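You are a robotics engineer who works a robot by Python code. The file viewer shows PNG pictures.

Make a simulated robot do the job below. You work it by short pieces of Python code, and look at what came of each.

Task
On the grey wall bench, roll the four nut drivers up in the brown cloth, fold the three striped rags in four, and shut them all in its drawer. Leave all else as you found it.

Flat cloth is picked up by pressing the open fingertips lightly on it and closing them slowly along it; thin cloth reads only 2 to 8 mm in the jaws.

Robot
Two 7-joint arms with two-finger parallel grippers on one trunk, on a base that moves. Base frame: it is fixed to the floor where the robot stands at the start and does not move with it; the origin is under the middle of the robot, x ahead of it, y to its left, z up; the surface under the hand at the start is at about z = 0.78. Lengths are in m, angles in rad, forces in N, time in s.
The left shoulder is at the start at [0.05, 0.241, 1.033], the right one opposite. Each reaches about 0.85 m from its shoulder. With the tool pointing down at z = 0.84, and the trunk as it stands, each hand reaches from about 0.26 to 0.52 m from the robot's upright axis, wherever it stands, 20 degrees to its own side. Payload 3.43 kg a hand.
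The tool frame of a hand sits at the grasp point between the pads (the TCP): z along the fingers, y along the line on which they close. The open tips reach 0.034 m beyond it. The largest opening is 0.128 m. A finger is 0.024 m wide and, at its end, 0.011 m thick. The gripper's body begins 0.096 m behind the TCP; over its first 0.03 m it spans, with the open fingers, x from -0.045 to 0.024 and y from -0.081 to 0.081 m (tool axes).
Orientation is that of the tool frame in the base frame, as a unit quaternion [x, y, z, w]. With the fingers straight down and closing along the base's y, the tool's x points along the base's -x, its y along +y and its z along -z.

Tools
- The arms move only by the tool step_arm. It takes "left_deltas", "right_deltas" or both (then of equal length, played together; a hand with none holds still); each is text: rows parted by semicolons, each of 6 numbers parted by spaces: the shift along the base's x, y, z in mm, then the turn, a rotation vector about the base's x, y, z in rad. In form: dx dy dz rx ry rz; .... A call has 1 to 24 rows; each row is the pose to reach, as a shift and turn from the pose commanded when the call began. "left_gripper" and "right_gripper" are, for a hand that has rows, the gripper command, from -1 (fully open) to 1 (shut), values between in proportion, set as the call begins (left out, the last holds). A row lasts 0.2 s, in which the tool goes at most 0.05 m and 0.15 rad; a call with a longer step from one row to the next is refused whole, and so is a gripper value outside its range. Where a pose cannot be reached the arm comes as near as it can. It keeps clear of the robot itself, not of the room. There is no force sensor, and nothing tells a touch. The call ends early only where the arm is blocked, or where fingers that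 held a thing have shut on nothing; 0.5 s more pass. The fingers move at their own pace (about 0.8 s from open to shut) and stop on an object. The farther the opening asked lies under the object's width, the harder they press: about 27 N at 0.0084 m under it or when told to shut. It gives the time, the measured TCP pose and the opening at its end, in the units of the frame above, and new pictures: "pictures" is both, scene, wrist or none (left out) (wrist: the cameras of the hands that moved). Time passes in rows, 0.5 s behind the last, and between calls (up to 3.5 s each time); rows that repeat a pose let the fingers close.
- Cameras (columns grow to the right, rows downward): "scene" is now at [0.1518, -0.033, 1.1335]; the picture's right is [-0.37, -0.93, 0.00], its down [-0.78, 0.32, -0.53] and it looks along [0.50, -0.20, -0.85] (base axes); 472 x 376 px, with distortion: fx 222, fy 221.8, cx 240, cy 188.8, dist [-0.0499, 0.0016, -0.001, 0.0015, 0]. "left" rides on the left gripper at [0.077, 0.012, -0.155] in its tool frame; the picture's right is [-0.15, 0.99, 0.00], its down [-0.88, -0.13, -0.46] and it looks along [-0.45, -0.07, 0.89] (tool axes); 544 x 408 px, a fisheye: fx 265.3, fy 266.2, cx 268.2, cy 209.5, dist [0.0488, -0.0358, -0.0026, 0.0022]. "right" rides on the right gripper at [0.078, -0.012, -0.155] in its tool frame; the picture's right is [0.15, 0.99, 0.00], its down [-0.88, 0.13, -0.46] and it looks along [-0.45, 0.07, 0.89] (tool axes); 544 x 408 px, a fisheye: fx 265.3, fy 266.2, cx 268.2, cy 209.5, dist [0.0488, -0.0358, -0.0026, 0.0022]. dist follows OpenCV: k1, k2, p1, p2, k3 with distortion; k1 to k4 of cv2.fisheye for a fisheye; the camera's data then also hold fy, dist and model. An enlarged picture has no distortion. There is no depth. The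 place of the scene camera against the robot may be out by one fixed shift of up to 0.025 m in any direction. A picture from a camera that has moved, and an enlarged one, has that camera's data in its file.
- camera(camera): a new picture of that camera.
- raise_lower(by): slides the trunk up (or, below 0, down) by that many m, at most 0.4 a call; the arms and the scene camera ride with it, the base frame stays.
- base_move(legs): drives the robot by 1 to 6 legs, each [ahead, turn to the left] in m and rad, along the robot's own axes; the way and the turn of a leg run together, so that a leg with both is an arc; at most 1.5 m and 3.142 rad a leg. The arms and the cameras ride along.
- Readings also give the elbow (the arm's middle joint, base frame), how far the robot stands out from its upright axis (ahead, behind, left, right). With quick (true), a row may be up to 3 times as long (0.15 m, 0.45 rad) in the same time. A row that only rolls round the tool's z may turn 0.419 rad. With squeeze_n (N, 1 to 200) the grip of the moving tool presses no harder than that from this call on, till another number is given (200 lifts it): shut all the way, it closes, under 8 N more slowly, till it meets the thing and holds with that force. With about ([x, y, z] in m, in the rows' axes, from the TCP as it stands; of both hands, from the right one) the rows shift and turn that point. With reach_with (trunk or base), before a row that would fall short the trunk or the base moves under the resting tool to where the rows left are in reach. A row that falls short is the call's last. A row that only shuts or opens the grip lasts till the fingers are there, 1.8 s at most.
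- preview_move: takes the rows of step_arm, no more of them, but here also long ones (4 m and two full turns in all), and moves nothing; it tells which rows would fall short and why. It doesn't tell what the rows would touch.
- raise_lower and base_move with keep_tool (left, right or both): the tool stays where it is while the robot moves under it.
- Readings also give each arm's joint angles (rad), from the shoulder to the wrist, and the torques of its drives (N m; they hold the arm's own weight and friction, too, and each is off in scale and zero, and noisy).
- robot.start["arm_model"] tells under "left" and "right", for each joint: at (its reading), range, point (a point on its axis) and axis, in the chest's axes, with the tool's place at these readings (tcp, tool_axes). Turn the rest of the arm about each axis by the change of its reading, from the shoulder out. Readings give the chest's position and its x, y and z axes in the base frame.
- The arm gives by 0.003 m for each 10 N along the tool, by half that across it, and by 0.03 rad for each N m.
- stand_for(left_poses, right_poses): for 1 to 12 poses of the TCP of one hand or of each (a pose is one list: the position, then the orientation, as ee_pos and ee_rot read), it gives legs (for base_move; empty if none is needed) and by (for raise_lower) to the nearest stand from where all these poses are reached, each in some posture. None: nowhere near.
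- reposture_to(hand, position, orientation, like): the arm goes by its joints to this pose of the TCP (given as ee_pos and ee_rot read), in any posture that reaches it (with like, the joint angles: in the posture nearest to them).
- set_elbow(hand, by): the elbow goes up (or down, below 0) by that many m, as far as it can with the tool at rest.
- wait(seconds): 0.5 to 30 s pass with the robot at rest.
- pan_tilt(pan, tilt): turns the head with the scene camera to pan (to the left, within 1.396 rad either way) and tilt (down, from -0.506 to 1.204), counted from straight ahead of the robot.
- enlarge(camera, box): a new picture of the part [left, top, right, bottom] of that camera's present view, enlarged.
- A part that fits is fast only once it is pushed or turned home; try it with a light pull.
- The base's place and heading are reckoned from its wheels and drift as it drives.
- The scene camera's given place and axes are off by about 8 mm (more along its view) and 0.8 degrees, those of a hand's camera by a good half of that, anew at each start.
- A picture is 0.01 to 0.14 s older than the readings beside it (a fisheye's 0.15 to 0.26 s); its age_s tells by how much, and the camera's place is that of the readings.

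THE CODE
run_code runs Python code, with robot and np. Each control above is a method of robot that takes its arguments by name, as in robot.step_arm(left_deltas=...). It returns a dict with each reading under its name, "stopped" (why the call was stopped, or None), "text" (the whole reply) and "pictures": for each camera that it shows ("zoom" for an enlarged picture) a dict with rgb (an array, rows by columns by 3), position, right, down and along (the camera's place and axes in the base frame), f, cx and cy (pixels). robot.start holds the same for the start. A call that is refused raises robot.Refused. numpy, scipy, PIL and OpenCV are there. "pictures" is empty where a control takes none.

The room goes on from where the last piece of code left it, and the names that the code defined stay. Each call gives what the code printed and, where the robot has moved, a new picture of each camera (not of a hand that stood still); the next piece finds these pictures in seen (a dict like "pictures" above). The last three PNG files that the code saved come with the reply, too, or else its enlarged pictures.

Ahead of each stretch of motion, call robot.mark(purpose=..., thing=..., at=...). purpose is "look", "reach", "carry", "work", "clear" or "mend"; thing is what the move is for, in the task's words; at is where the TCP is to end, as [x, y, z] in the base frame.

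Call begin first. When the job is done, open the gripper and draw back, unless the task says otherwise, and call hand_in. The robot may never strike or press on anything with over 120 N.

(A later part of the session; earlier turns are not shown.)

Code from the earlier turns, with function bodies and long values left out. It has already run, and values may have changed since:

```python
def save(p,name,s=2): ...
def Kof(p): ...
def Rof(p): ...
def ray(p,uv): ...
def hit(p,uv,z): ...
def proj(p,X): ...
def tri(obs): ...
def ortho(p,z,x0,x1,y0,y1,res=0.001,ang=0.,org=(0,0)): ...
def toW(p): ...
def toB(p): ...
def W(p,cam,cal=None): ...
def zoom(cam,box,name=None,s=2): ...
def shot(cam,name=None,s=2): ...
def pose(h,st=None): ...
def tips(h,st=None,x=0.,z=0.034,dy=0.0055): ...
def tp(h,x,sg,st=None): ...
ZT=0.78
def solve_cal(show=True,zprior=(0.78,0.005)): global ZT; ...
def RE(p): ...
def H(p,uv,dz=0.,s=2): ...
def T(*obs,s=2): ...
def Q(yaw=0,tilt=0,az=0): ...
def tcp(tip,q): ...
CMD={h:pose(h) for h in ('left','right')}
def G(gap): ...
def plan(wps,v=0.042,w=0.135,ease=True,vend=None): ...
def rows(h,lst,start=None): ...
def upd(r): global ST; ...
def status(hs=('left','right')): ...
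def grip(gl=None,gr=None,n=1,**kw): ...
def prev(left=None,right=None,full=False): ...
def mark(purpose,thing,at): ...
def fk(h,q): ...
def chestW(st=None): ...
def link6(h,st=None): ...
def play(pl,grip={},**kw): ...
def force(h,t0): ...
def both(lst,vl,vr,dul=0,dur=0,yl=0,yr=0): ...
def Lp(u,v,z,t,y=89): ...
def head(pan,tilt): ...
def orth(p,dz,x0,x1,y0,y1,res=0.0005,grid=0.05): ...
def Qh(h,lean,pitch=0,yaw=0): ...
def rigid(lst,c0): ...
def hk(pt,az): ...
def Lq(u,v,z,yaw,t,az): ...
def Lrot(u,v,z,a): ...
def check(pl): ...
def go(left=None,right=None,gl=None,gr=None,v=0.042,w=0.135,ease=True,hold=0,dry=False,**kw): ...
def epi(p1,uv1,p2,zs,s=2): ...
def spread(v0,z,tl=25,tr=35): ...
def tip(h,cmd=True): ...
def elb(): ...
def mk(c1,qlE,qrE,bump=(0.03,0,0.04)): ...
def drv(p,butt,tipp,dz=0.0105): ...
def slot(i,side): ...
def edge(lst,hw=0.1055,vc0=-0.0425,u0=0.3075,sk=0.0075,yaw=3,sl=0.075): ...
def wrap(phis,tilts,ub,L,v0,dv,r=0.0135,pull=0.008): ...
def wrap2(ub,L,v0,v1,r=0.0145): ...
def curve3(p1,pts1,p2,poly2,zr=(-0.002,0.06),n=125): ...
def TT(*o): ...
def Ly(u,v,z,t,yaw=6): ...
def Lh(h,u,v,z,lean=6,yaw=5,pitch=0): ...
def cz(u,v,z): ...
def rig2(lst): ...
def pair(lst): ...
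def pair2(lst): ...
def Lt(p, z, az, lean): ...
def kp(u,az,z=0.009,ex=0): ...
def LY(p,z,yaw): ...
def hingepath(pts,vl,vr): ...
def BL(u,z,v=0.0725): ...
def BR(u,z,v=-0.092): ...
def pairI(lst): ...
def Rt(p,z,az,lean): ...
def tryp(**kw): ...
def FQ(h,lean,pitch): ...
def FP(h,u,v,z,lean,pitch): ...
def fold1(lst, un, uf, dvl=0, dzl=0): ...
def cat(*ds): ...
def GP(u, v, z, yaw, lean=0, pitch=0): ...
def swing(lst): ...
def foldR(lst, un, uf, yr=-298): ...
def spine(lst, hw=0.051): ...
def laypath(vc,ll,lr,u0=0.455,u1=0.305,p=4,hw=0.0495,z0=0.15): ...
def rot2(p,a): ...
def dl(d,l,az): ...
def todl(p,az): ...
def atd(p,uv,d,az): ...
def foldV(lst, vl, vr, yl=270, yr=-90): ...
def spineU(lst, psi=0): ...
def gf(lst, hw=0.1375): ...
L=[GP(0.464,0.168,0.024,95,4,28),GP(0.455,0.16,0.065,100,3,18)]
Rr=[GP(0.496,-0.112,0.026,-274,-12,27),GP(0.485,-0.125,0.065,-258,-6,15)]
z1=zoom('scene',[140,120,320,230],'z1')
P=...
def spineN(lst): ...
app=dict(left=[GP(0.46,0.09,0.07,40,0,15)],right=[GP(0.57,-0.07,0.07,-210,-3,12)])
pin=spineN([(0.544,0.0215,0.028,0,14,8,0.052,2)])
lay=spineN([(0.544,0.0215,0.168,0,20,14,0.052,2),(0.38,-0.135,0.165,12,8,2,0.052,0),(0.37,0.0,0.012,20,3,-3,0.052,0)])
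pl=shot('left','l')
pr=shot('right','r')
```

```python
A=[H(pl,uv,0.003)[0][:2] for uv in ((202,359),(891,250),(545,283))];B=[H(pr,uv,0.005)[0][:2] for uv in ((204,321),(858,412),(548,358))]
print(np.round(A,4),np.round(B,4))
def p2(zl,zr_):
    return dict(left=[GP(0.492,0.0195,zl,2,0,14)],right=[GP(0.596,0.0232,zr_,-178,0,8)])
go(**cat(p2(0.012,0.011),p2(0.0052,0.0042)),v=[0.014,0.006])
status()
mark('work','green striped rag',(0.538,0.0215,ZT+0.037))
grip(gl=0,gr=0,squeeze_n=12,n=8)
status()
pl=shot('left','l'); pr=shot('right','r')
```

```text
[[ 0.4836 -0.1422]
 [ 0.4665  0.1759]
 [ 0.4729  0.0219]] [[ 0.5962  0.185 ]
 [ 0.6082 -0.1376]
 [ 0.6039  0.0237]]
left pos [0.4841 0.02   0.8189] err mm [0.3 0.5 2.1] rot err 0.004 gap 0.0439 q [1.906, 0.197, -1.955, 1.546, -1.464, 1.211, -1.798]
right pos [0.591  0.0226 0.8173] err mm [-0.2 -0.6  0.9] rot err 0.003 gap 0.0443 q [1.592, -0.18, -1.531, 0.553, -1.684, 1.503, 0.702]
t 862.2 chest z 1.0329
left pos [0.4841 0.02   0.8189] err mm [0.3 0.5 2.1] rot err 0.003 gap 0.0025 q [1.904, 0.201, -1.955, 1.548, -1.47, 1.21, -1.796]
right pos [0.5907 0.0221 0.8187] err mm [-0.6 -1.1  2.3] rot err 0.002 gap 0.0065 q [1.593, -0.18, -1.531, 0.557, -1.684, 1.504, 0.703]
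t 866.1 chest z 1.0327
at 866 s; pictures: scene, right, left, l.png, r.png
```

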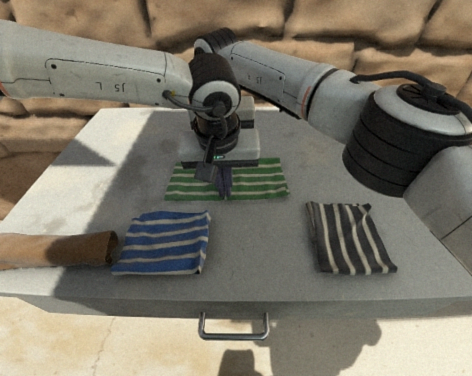

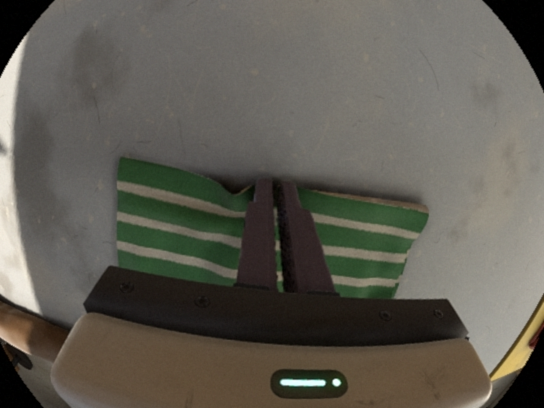

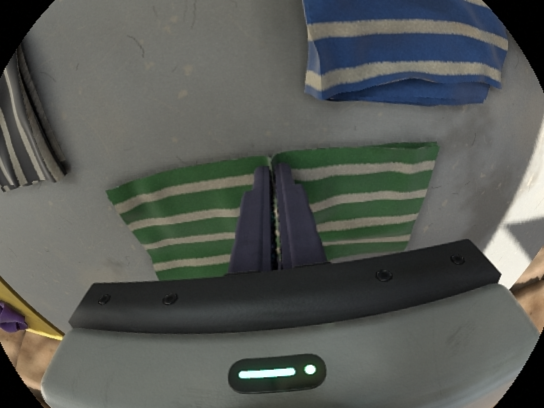

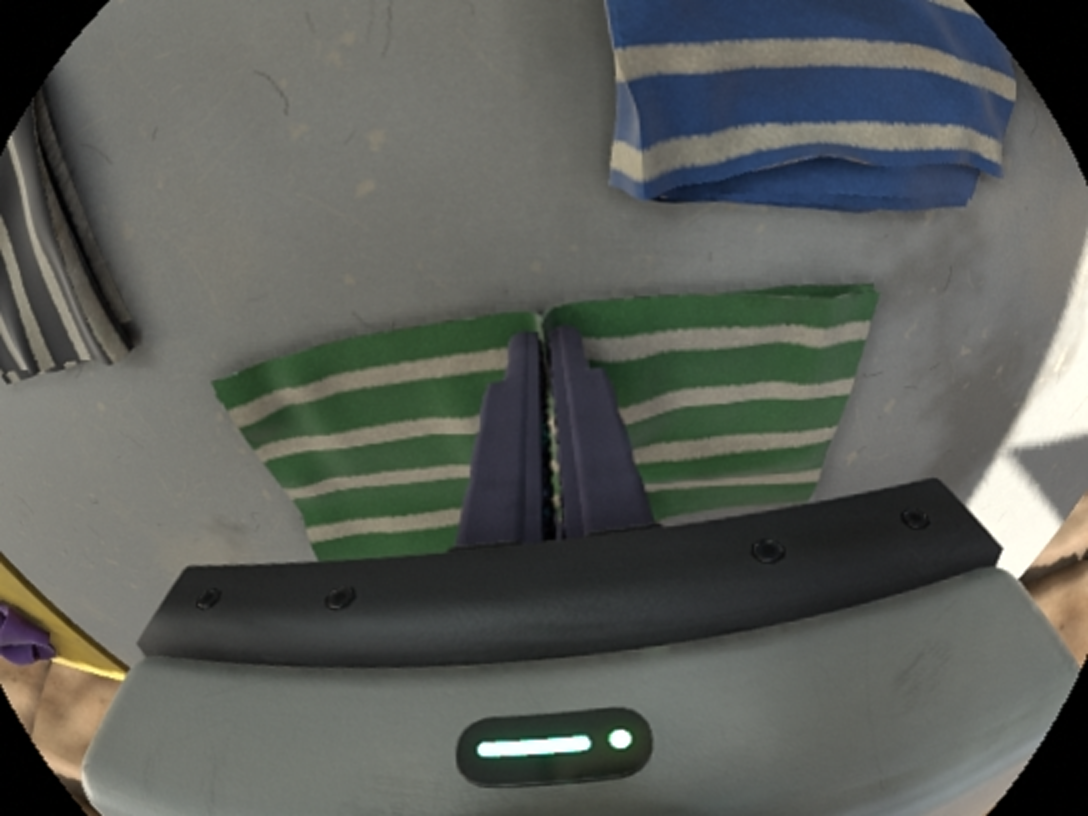

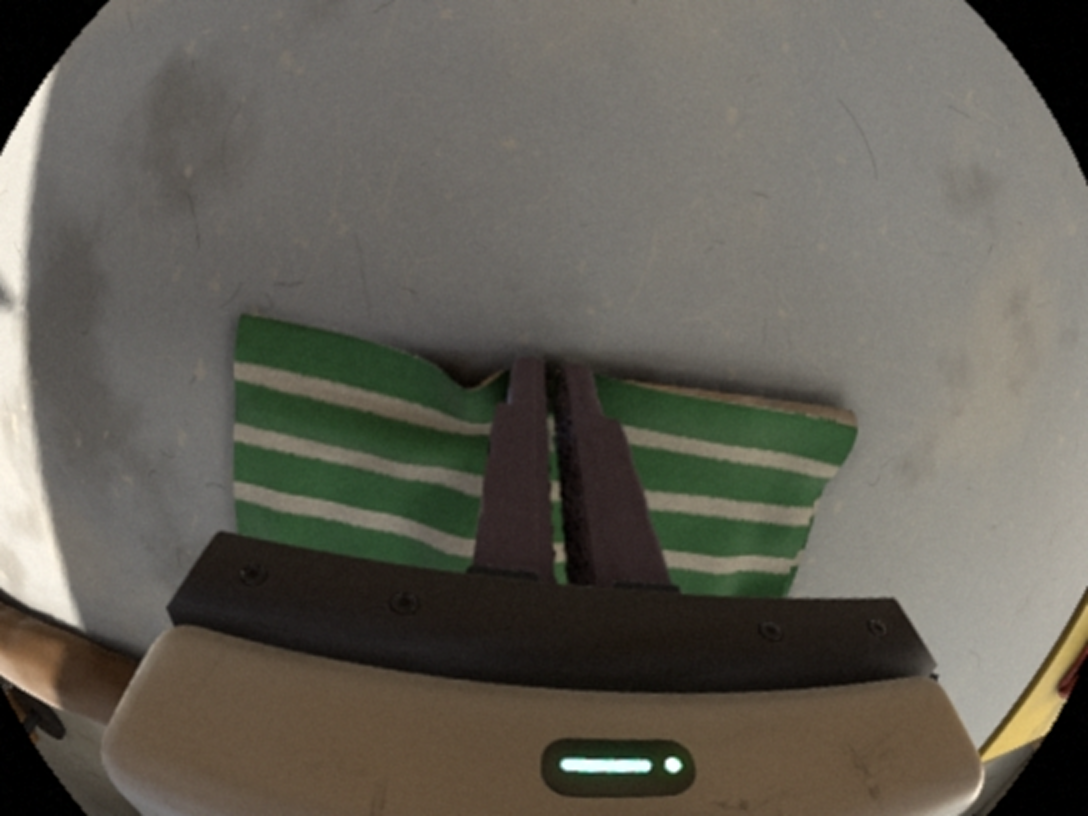

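```python
zr=zoom('right',[205,150,335,280],'zr'); z1=zoom('scene',[160,140,300,215],'z1')
print([np.round(H(pr,uv,0.005)[0][:2],4) for uv in ((241,316),(855,413))],[np.round(H(pl,uv,0.003)[0][:2],4) for uv in ((212,382),(875,284))])
```

```text
[array([0.606 , 0.1523]), array([ 0.6113, -0.1201])] [array([ 0.4854, -0.1261]), array([0.4729, 0.1549])]
at 866 s; pictures: zr.png, z1.png
```

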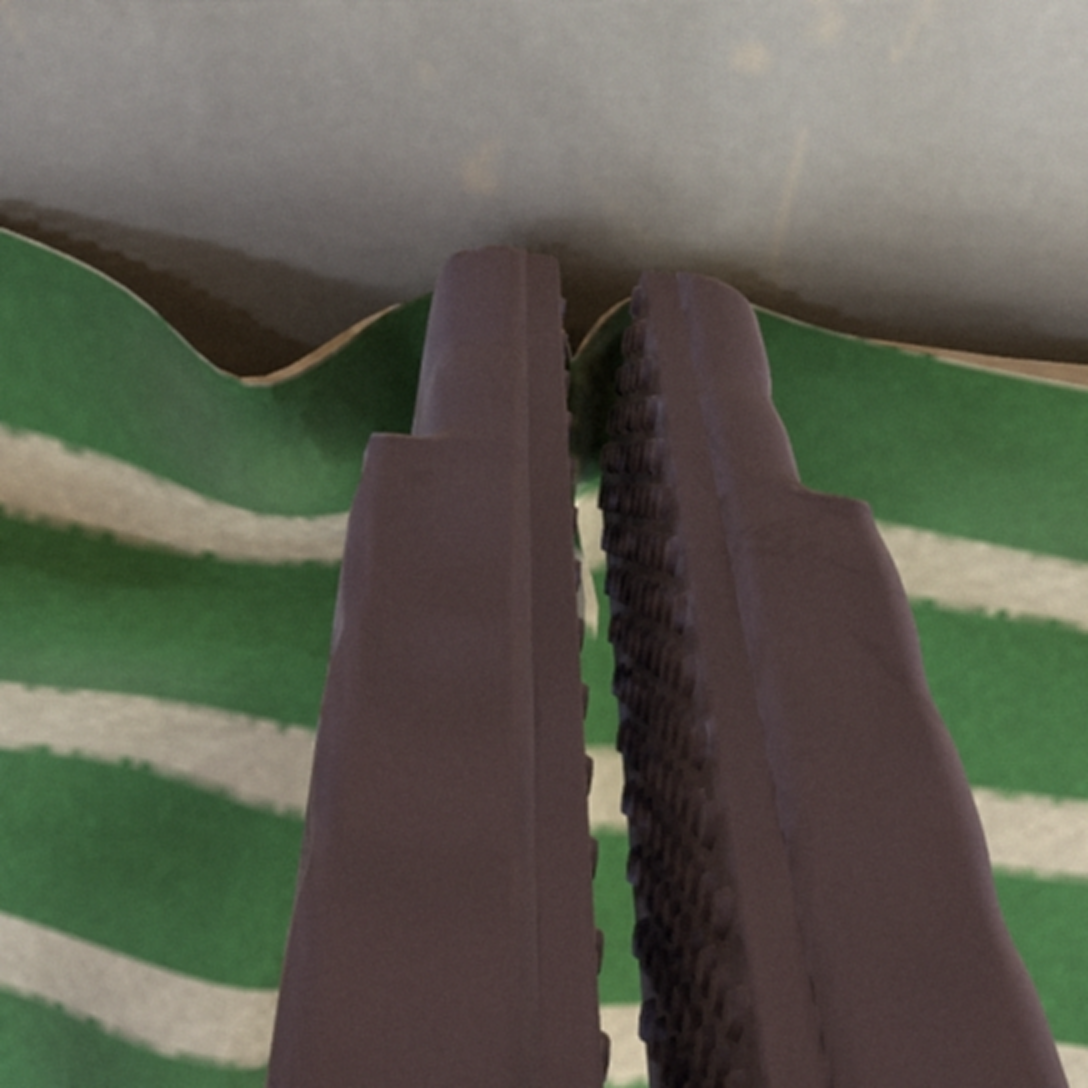

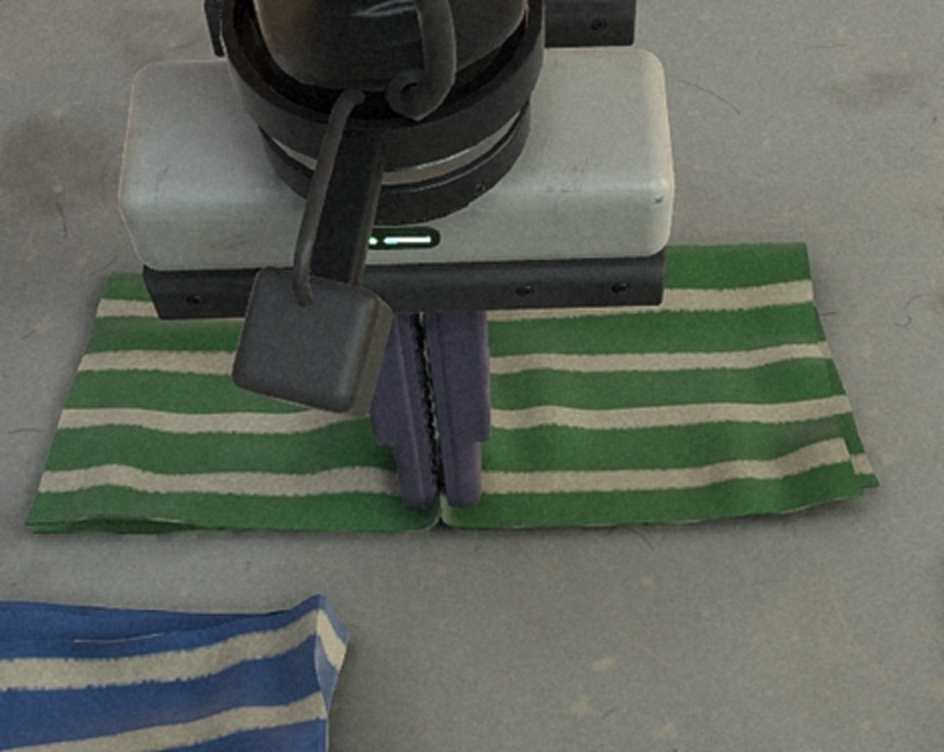

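```python
up=spineN([(0.544,0.0215,0.02,0,14,8,0.052,2),(0.535,0.018,0.09,0,16,10,0.0515,2),(0.51,0.005,0.17,2,17,11,0.0515,2)])
print(tryp(**up,v=0.02))
grip(gl=0,gr=0,squeeze_n=200,n=2)
go(**up,v=[0.008,0.018,0.02])
status(); elb()
z1=zoom('scene',[160,90,300,220],'z1'); pr=shot('right','r'); pl=shot('left','l')
```

```text
OK
left pos [0.449  0.0051 0.9808] err mm [ 0.4  0.7 -0.3] rot err 0.005 gap 0.0025 q [2.171, 0.23, -1.754, 1.56, -1.26, 1.435, -1.815]
right pos [0.5551 0.0076 0.9812] err mm [ 0.1 -0.3 -0.7] rot err 0.005 gap 0.0032 q [1.874, -0.079, -1.442, 0.77, -1.6, 1.759, 0.806]
t 869.5 chest z 1.0312
elbows [0.2753 0.295  1.201 ] [ 0.3139 -0.1952  1.125 ]
at 870 s; pictures: scene, right, left, z1.png, r.png, l.png
```

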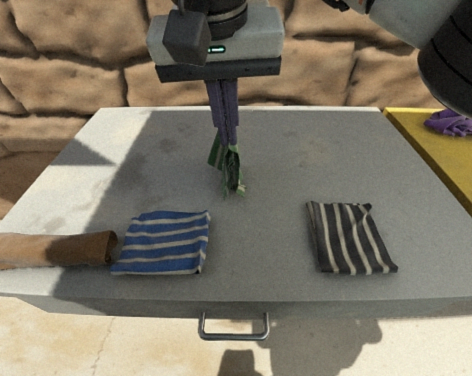

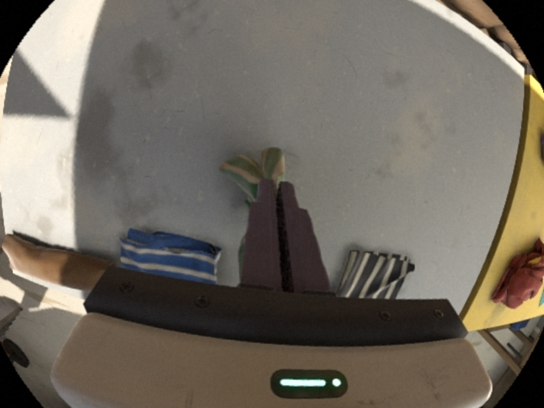

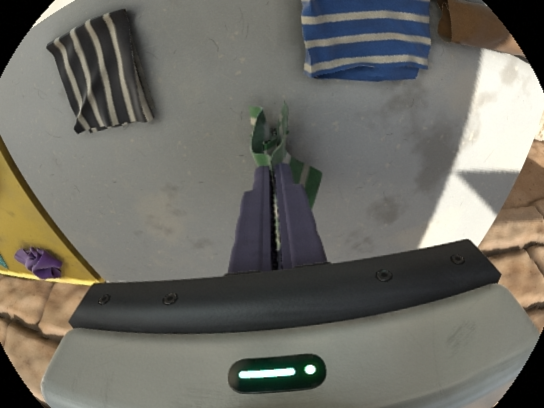

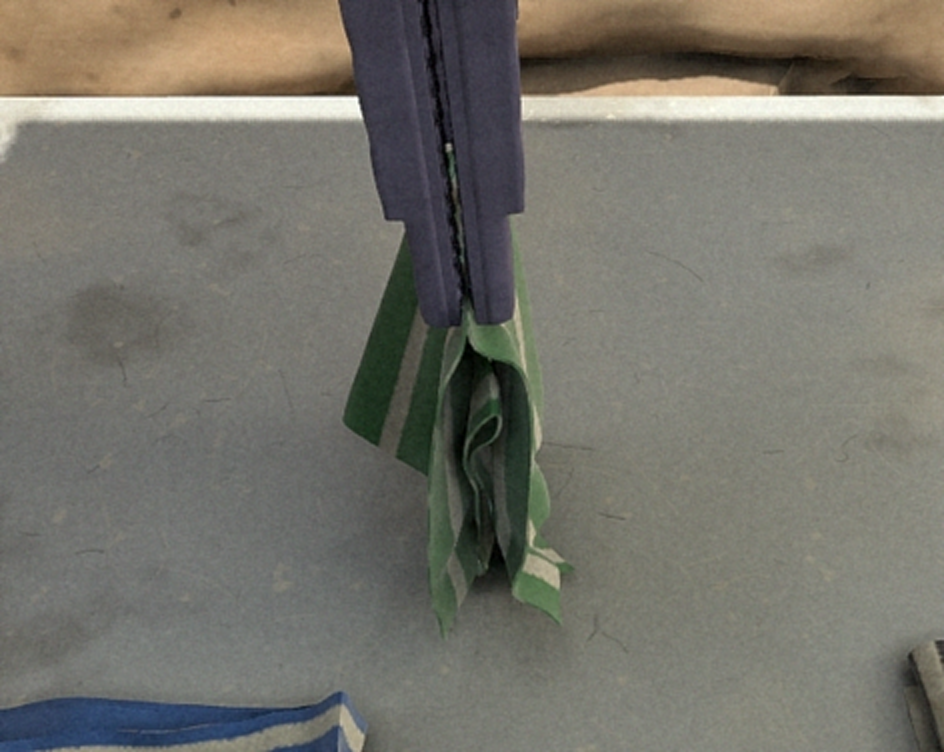

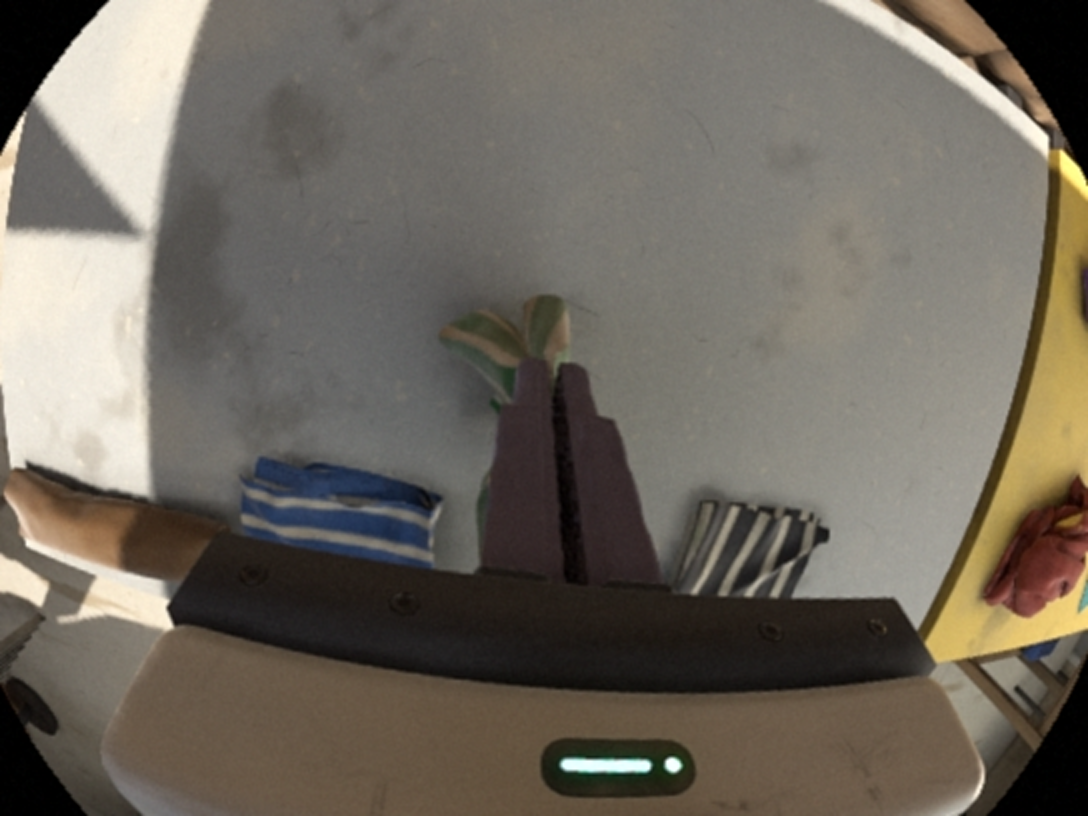

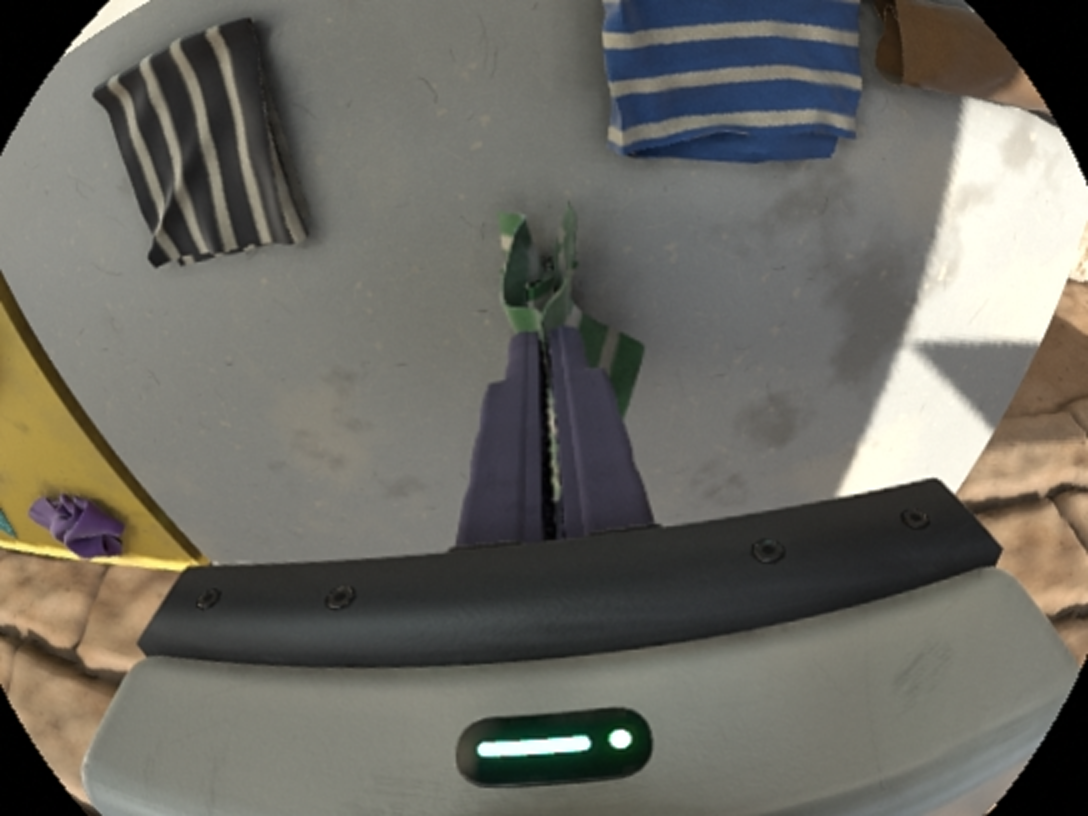

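```python
z2=zoom('scene',[200,130,270,205],'z2'); zl=zoom('left',[232,90,322,180],'zl'); zr=zoom('right',[205,130,305,230],'zr')
```

```text
at 870 s; pictures: z2.png, zl.png, zr.png
```

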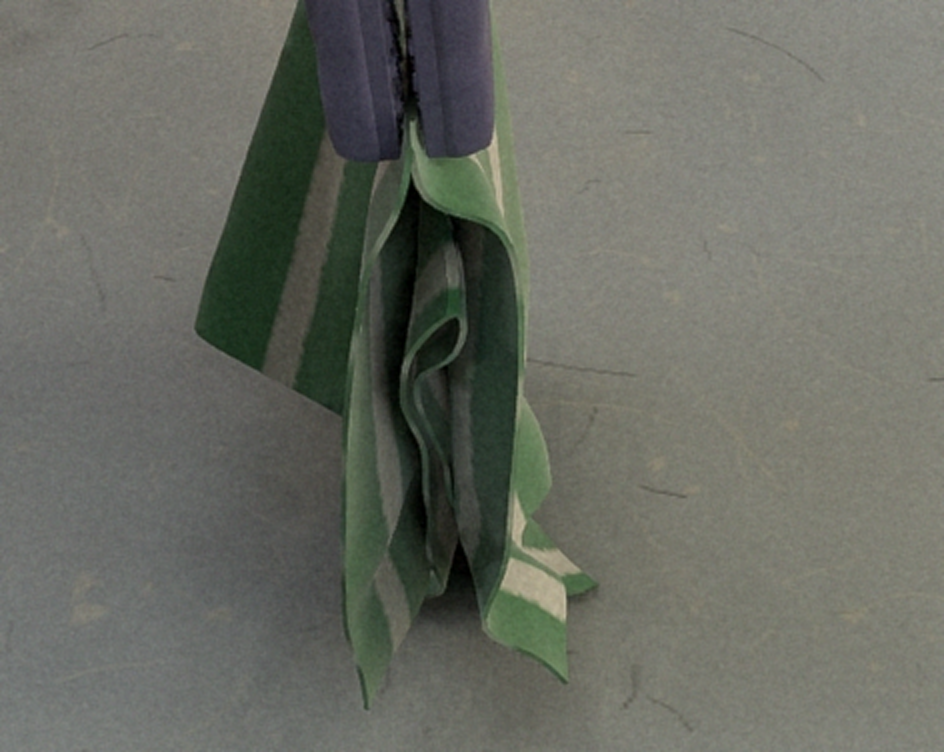

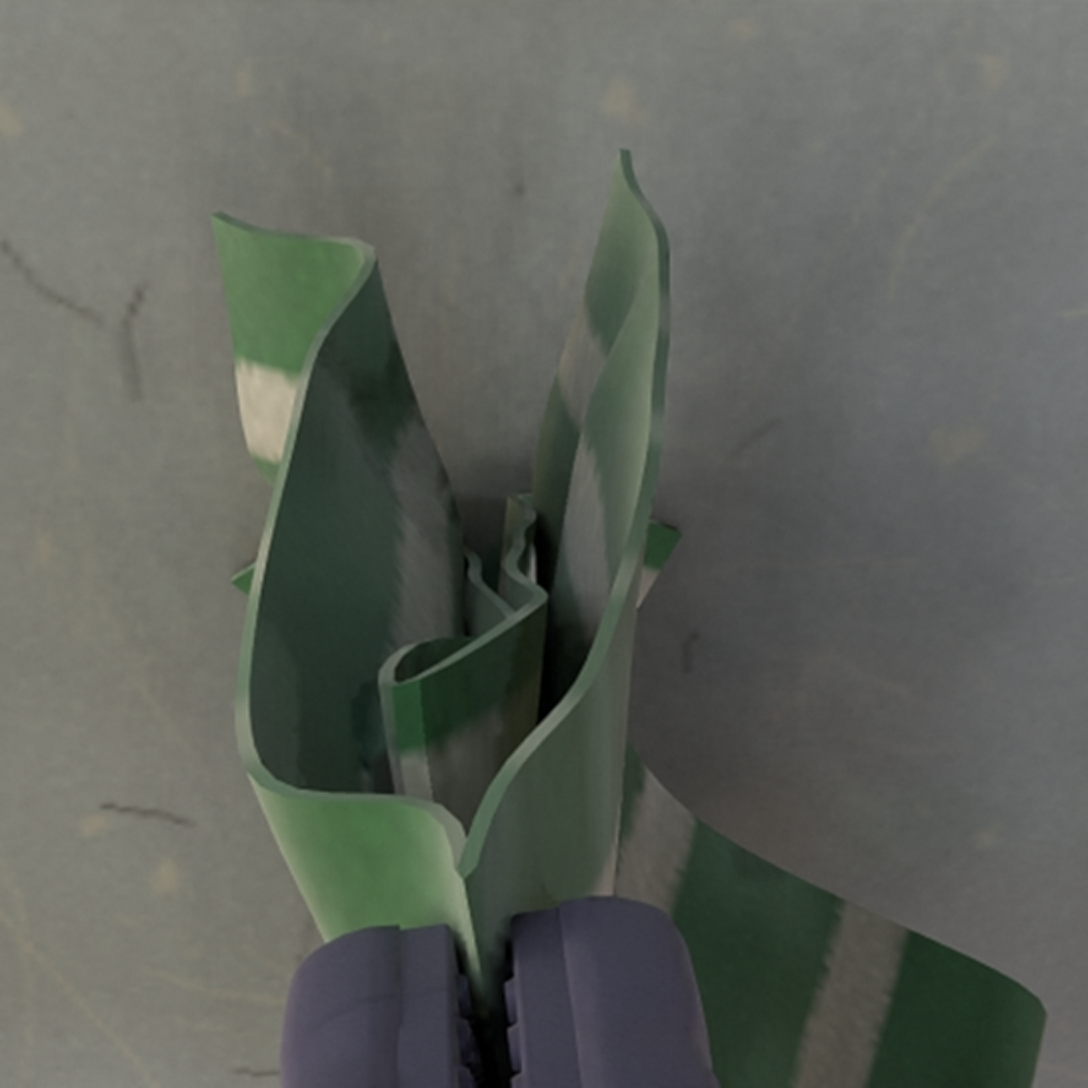

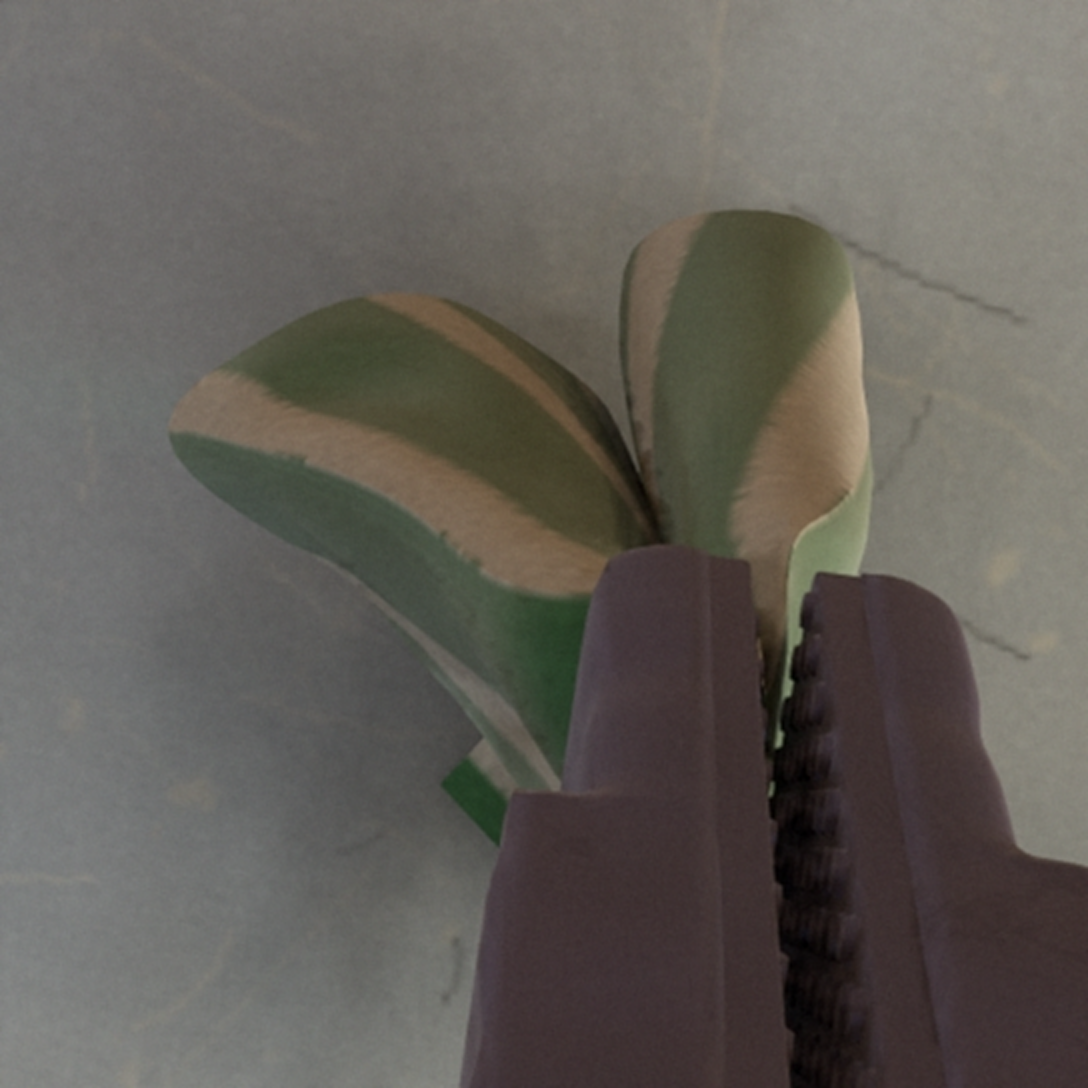

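```python
for nm,a,b in (('inner ridge',(z2,(461,320)),(zl,(386,684))),('inner R corner',(z2,(598,586)),(zl,(233,578))),('inner L corner',(zl,(680,535)),(zr,(443,783))),('outer R',(z2,(567,684)),(zl,(214,216))),('outer L',(z2,(366,710)),(zl,(623,150))),('outer ridge',(z2,(412,120)),(zl,(465,876))),('L fold',(z2,(196,330)),(zl,(1045,1008))),('inner bend',(z2,(403,385)),(zl,(545,597)))):
    print(nm,TT(a,b))
print(tip('left')-[0,0,ZT],tip('right')-[0,0,ZT])
```

```text
inner ridge (array([ 0.4527, -0.0033,  0.1275]), array([0.4, 0.4]))
inner R corner (array([ 0.5099, -0.031 ,  0.0009]), array([0.3, 0.3]))
inner L corner (array([0.5097, 0.0231, 0.002 ]), array([0.2, 0.2]))
outer R (array([ 0.4546, -0.0226,  0.0291]), array([0.4, 0.4]))
outer L (array([0.4566, 0.0196, 0.0188]), array([0.4, 0.4]))
outer ridge (array([0.4359, 0.0034, 0.1801]), array([0.5, 0.5]))
L fold (array([0.5569, 0.0633, 0.0396]), array([0.2, 0.2]))
inner bend (array([0.4575, 0.0085, 0.1083]), array([0.2, 0.2]))
[0.4585 0.0032 0.17  ] [0.5615 0.0068 0.17  ]
at 870 s; pictures: none, as the robot has not moved
```

```python
def tipped(pr_,th,v=0.005,dl_=0.0,dr_=0.0,sep=0.103):
    # pr_=(u,z) of right tip; th: near end down by th deg; dl_,dr_: extra depth along cloth-down
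    t=np.radians(th); s=np.array([-np.cos(t),-np.sin(t)]); dn=np.array([np.sin(t),-np.cos(t)])
    l=np.array(pr_)+sep*s+dl_*dn; r=np.array(pr_)+dr_*dn
    return dict(left=[GP(l[0],v-0.0018,l[1],2,0,14+th)],right=[GP(r[0],v+0.0018,r[1],-178,0,8+th)])
d=cat(tipped((0.595,0.20),22),tipped((0.635,0.225),44))
print(tryp(**d,v=0.02,w=0.08))
mark('mend','green striped rag',(0.57,0.005,ZT+0.21))
go(**d,v=0.018,w=0.08)
status(); elb()
ps=shot('scene','s'); zl=zoom('left',[212,90,342,220],'zl'); pr=shot('right','r')
```

```text
OK
left pos [0.5321 0.0031 0.9497] err mm [ 0.  -0.1 -0.3] rot err 0.007 gap 0.0025 q [2.199, 0.134, -2.059, 1.862, -2.119, 1.211, -1.18]
right pos [0.608  0.0062 1.0238] err mm [-0.2 -0.6 -0.7] rot err 0.004 gap 0.0032 q [1.913, 0.171, -1.585, 1.414, -2.108, 1.386, 1.265]
t 872.6 chest z 1.0311
elbows [0.2771 0.2676 1.206 ] [ 0.3124 -0.2718  1.135 ]
at 873 s; pictures: scene, right, left, s.png, zl.png, r.png
```

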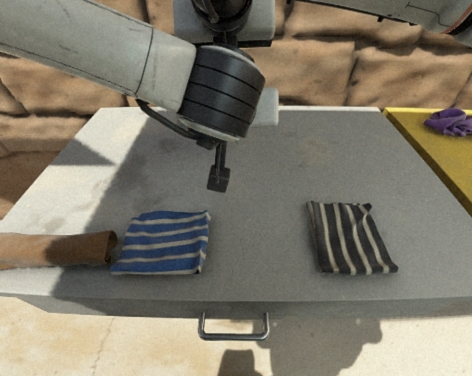

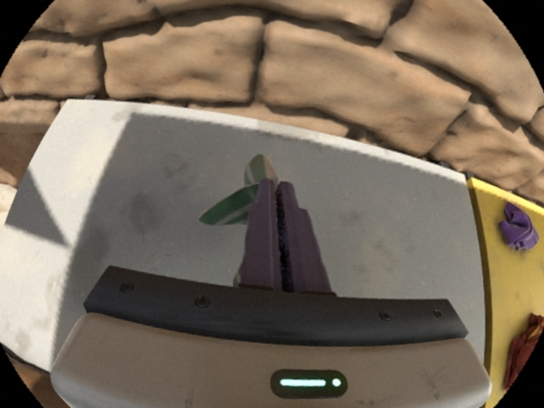

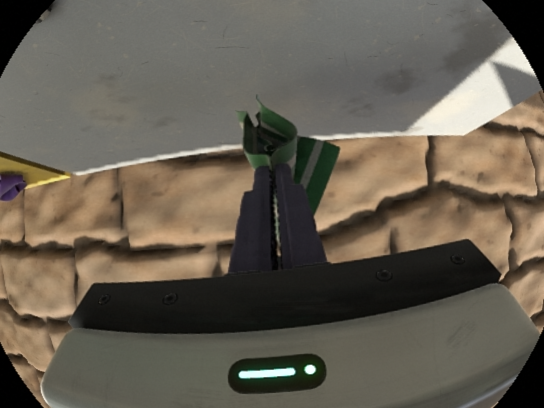

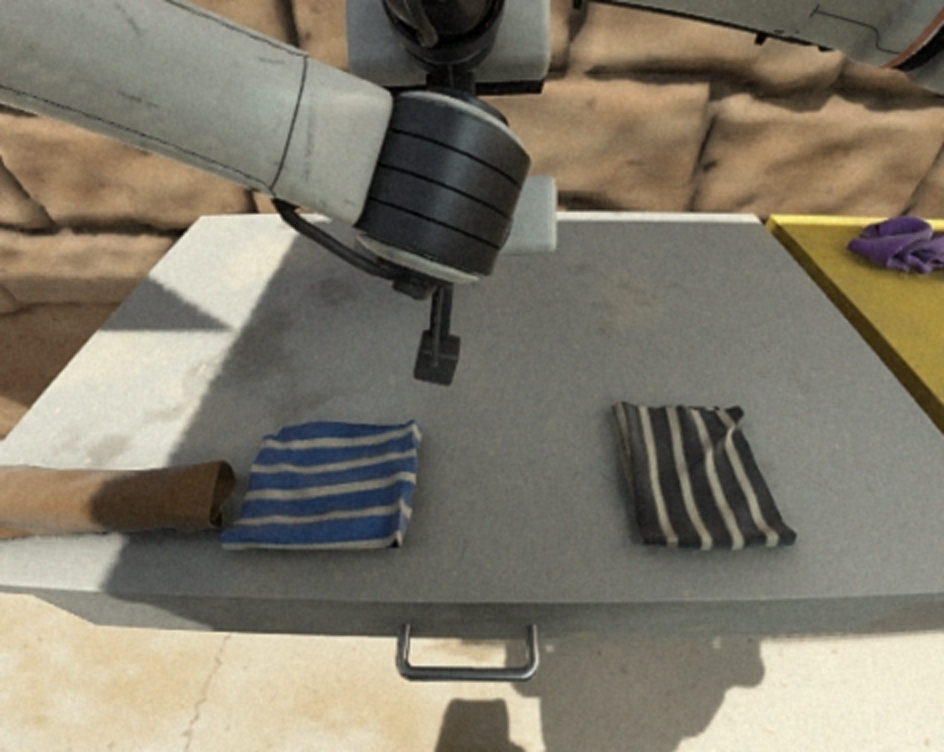

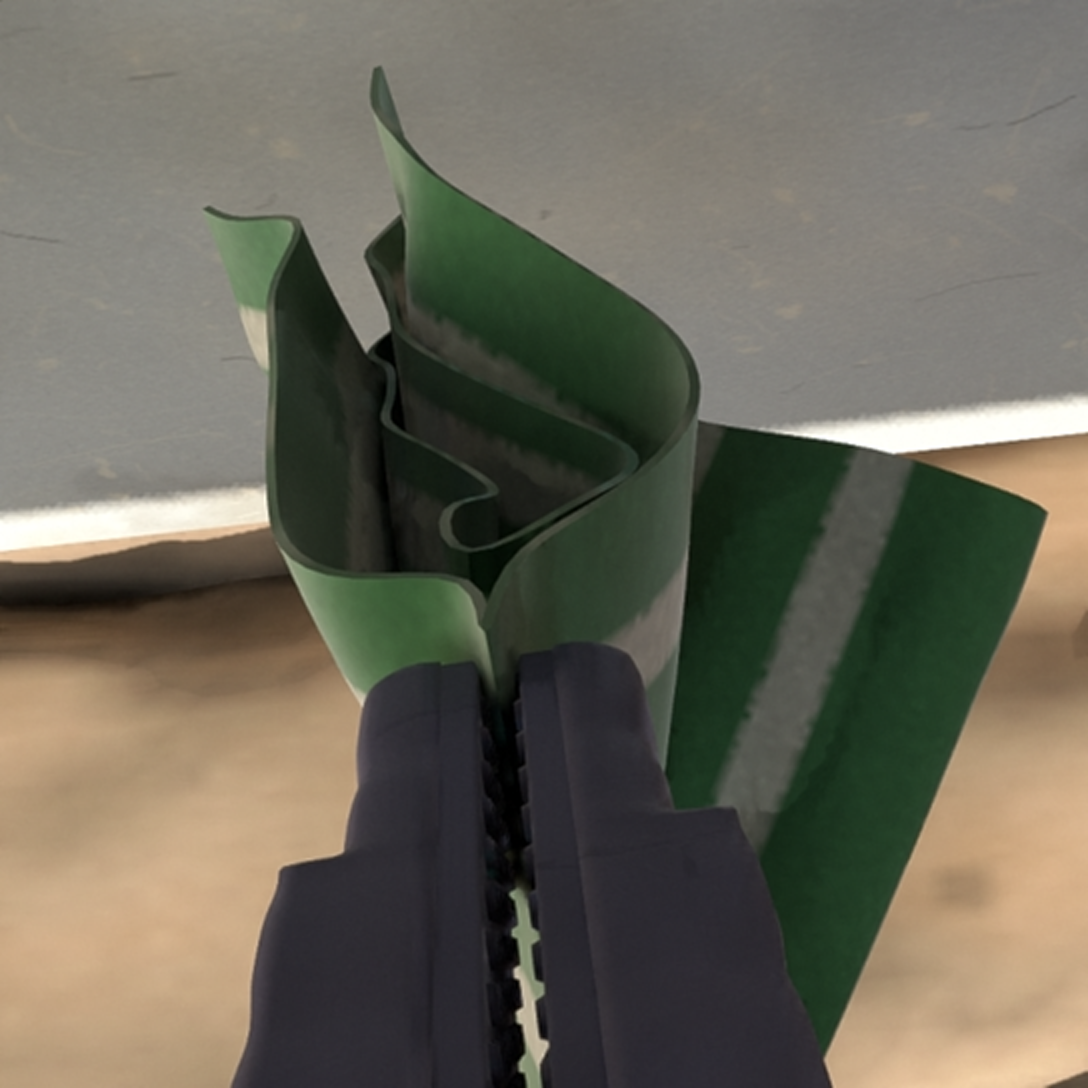

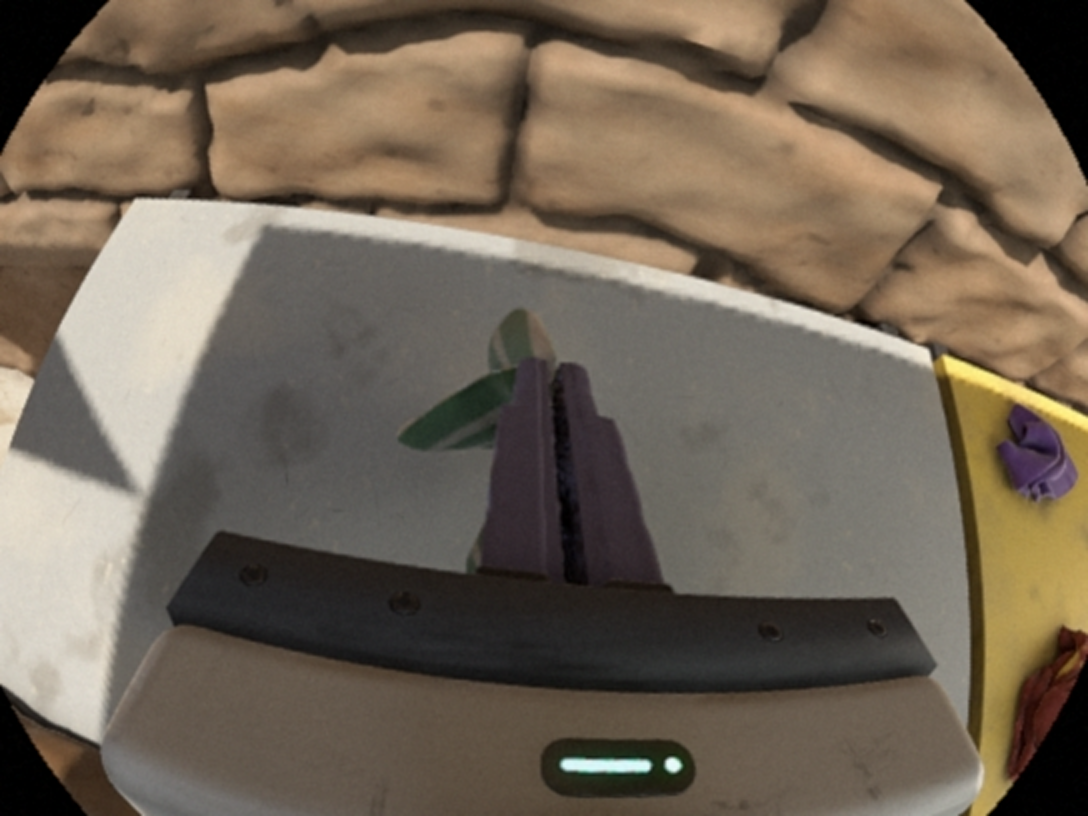

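```python
def onsphere(p,uv,c,r):
    a=H(p,uv,0.0)[0];o=np.array(p['position']);dv=(a-o);dv/=np.linalg.norm(dv)
    if dv@np.array(p['along'])<0: dv=-dv
    b=(o-c)@dv;disc=b*b-((o-c)@(o-c)-r*r)
    return [o+(-b+s*np.sqrt(max(disc,0)))*dv for s in (-1,1)]
t=np.radians(44); s=np.array([-np.cos(t),0,-np.sin(t)]); dn=np.array([np.sin(t),0,-np.cos(t)])
Pv=tip('right')-0.008*s-0.010*dn
for nm,uv,r in (('outer ridge',(487,625),0.134),('inner ridge',(452,535),0.128),('inner bend',(637,462),0.15),('outer bend',(695,385),0.155)):
    for q in onsphere(zl,uv,Pv,r):
        e=q-tip('left'); print(nm,np.round([e@s,e[1],e@dn],4),end=' | ')
    print()
```

```text
outer ridge [ 0.0229 -0.0009 -0.0116] | outer ridge [-0.0483 -0.0035  0.1082] | 
inner ridge [ 0.0116 -0.0042  0.0261] | inner ridge [-0.0129 -0.0058  0.0717] | 
inner bend [ 0.0386  0.0124 -0.0159] | inner bend [-0.0265  0.0211  0.1127] | 
outer bend [ 0.0433  0.0175 -0.0135] | outer bend [-0.0131  0.0295  0.1073] |
at 873 s; pictures: none, as the robot has not moved
```

```python
d=tipped((0.645,0.245),62)
print(tryp(**d,v=0.02,w=0.08))
go(**d,v=0.012,w=0.06)
status(); elb()
zl=zoom('left',[212,90,342,220],'zl'); pr=shot('right','r')
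```

```text
OK
left pos [0.5635 0.004  0.9401] err mm [-0.2  0.8 -0.8] rot err 0.004 gap 0.0025 q [2.1, 0.042, -2.215, 1.862, -2.553, 1.353, -0.887]
right pos [0.613  0.0065 1.0346] err mm [-0.1 -0.3 -0.6] rot err 0.002 gap 0.0032 q [1.899, 0.208, -1.695, 1.609, -2.48, 1.363, 1.527]
t 875.3 chest z 1.0311
elbows [0.295  0.2404 1.177 ] [ 0.3129 -0.2834  1.128 ]
at 875 s; pictures: scene, right, left, zl.png, r.png
```

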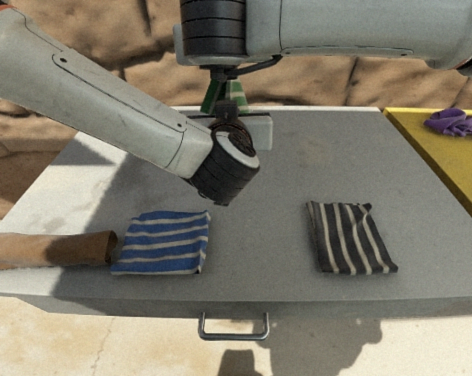

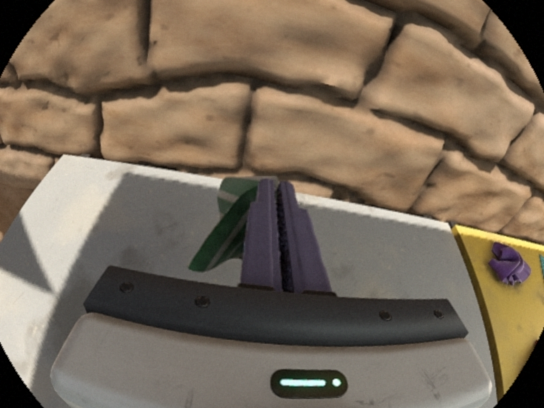

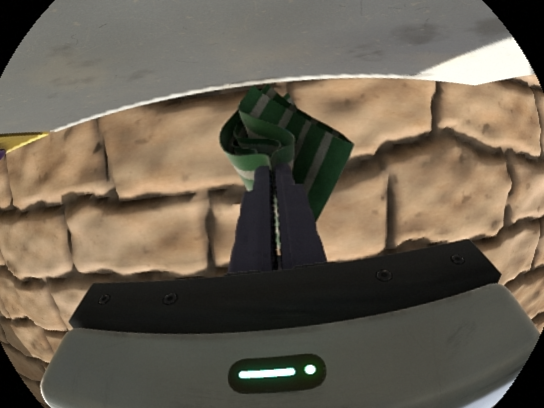

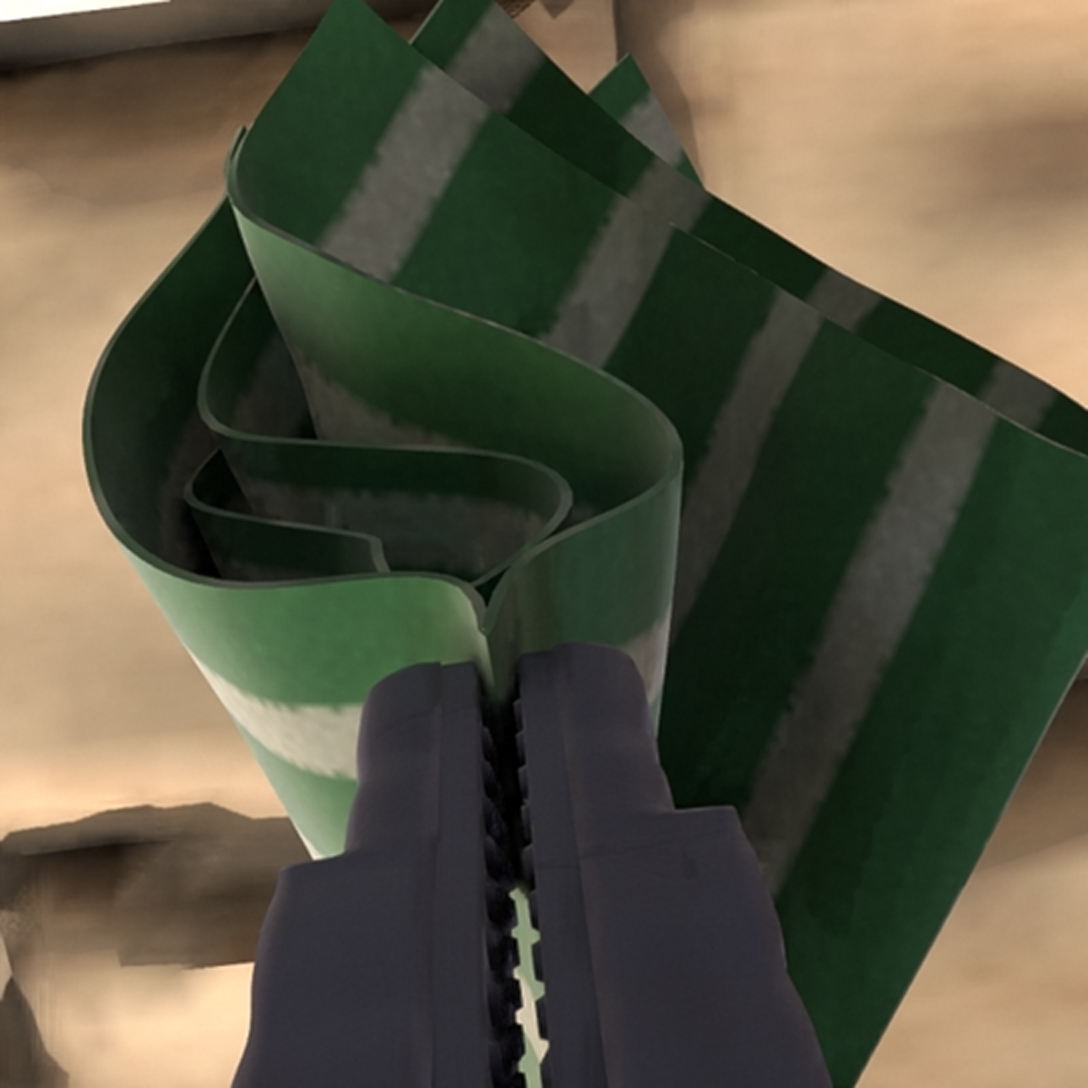

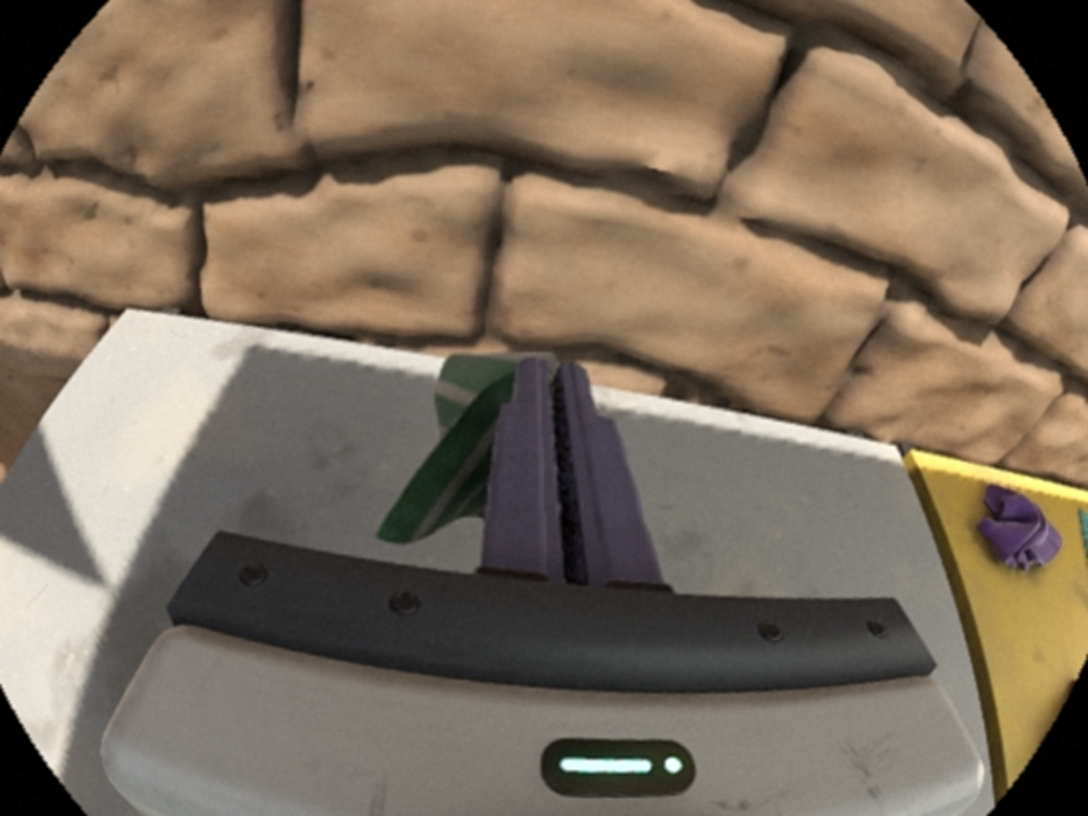

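```python
go(left=[CMD['left']],gl=0.045,hold=4)
status()
zl=zoom('left',[192,80,362,250],'zl'); z2=zoom('scene',[185,70,275,140],'z2')
```

```text
left pos [0.5634 0.0039 0.9403] err mm [-0.2  0.7 -0.6] rot err 0.002 gap 0.0446 q [2.101, 0.042, -2.213, 1.862, -2.553, 1.353, -0.887]
right pos [0.613  0.0063 1.0349] err mm [-0.  -0.5 -0.3] rot err 0.002 gap 0.0032 q [1.899, 0.208, -1.695, 1.607, -2.48, 1.363, 1.527]
t 877.0 chest z 1.0311
at 877 s; pictures: scene, left, zl.png, z2.png
```

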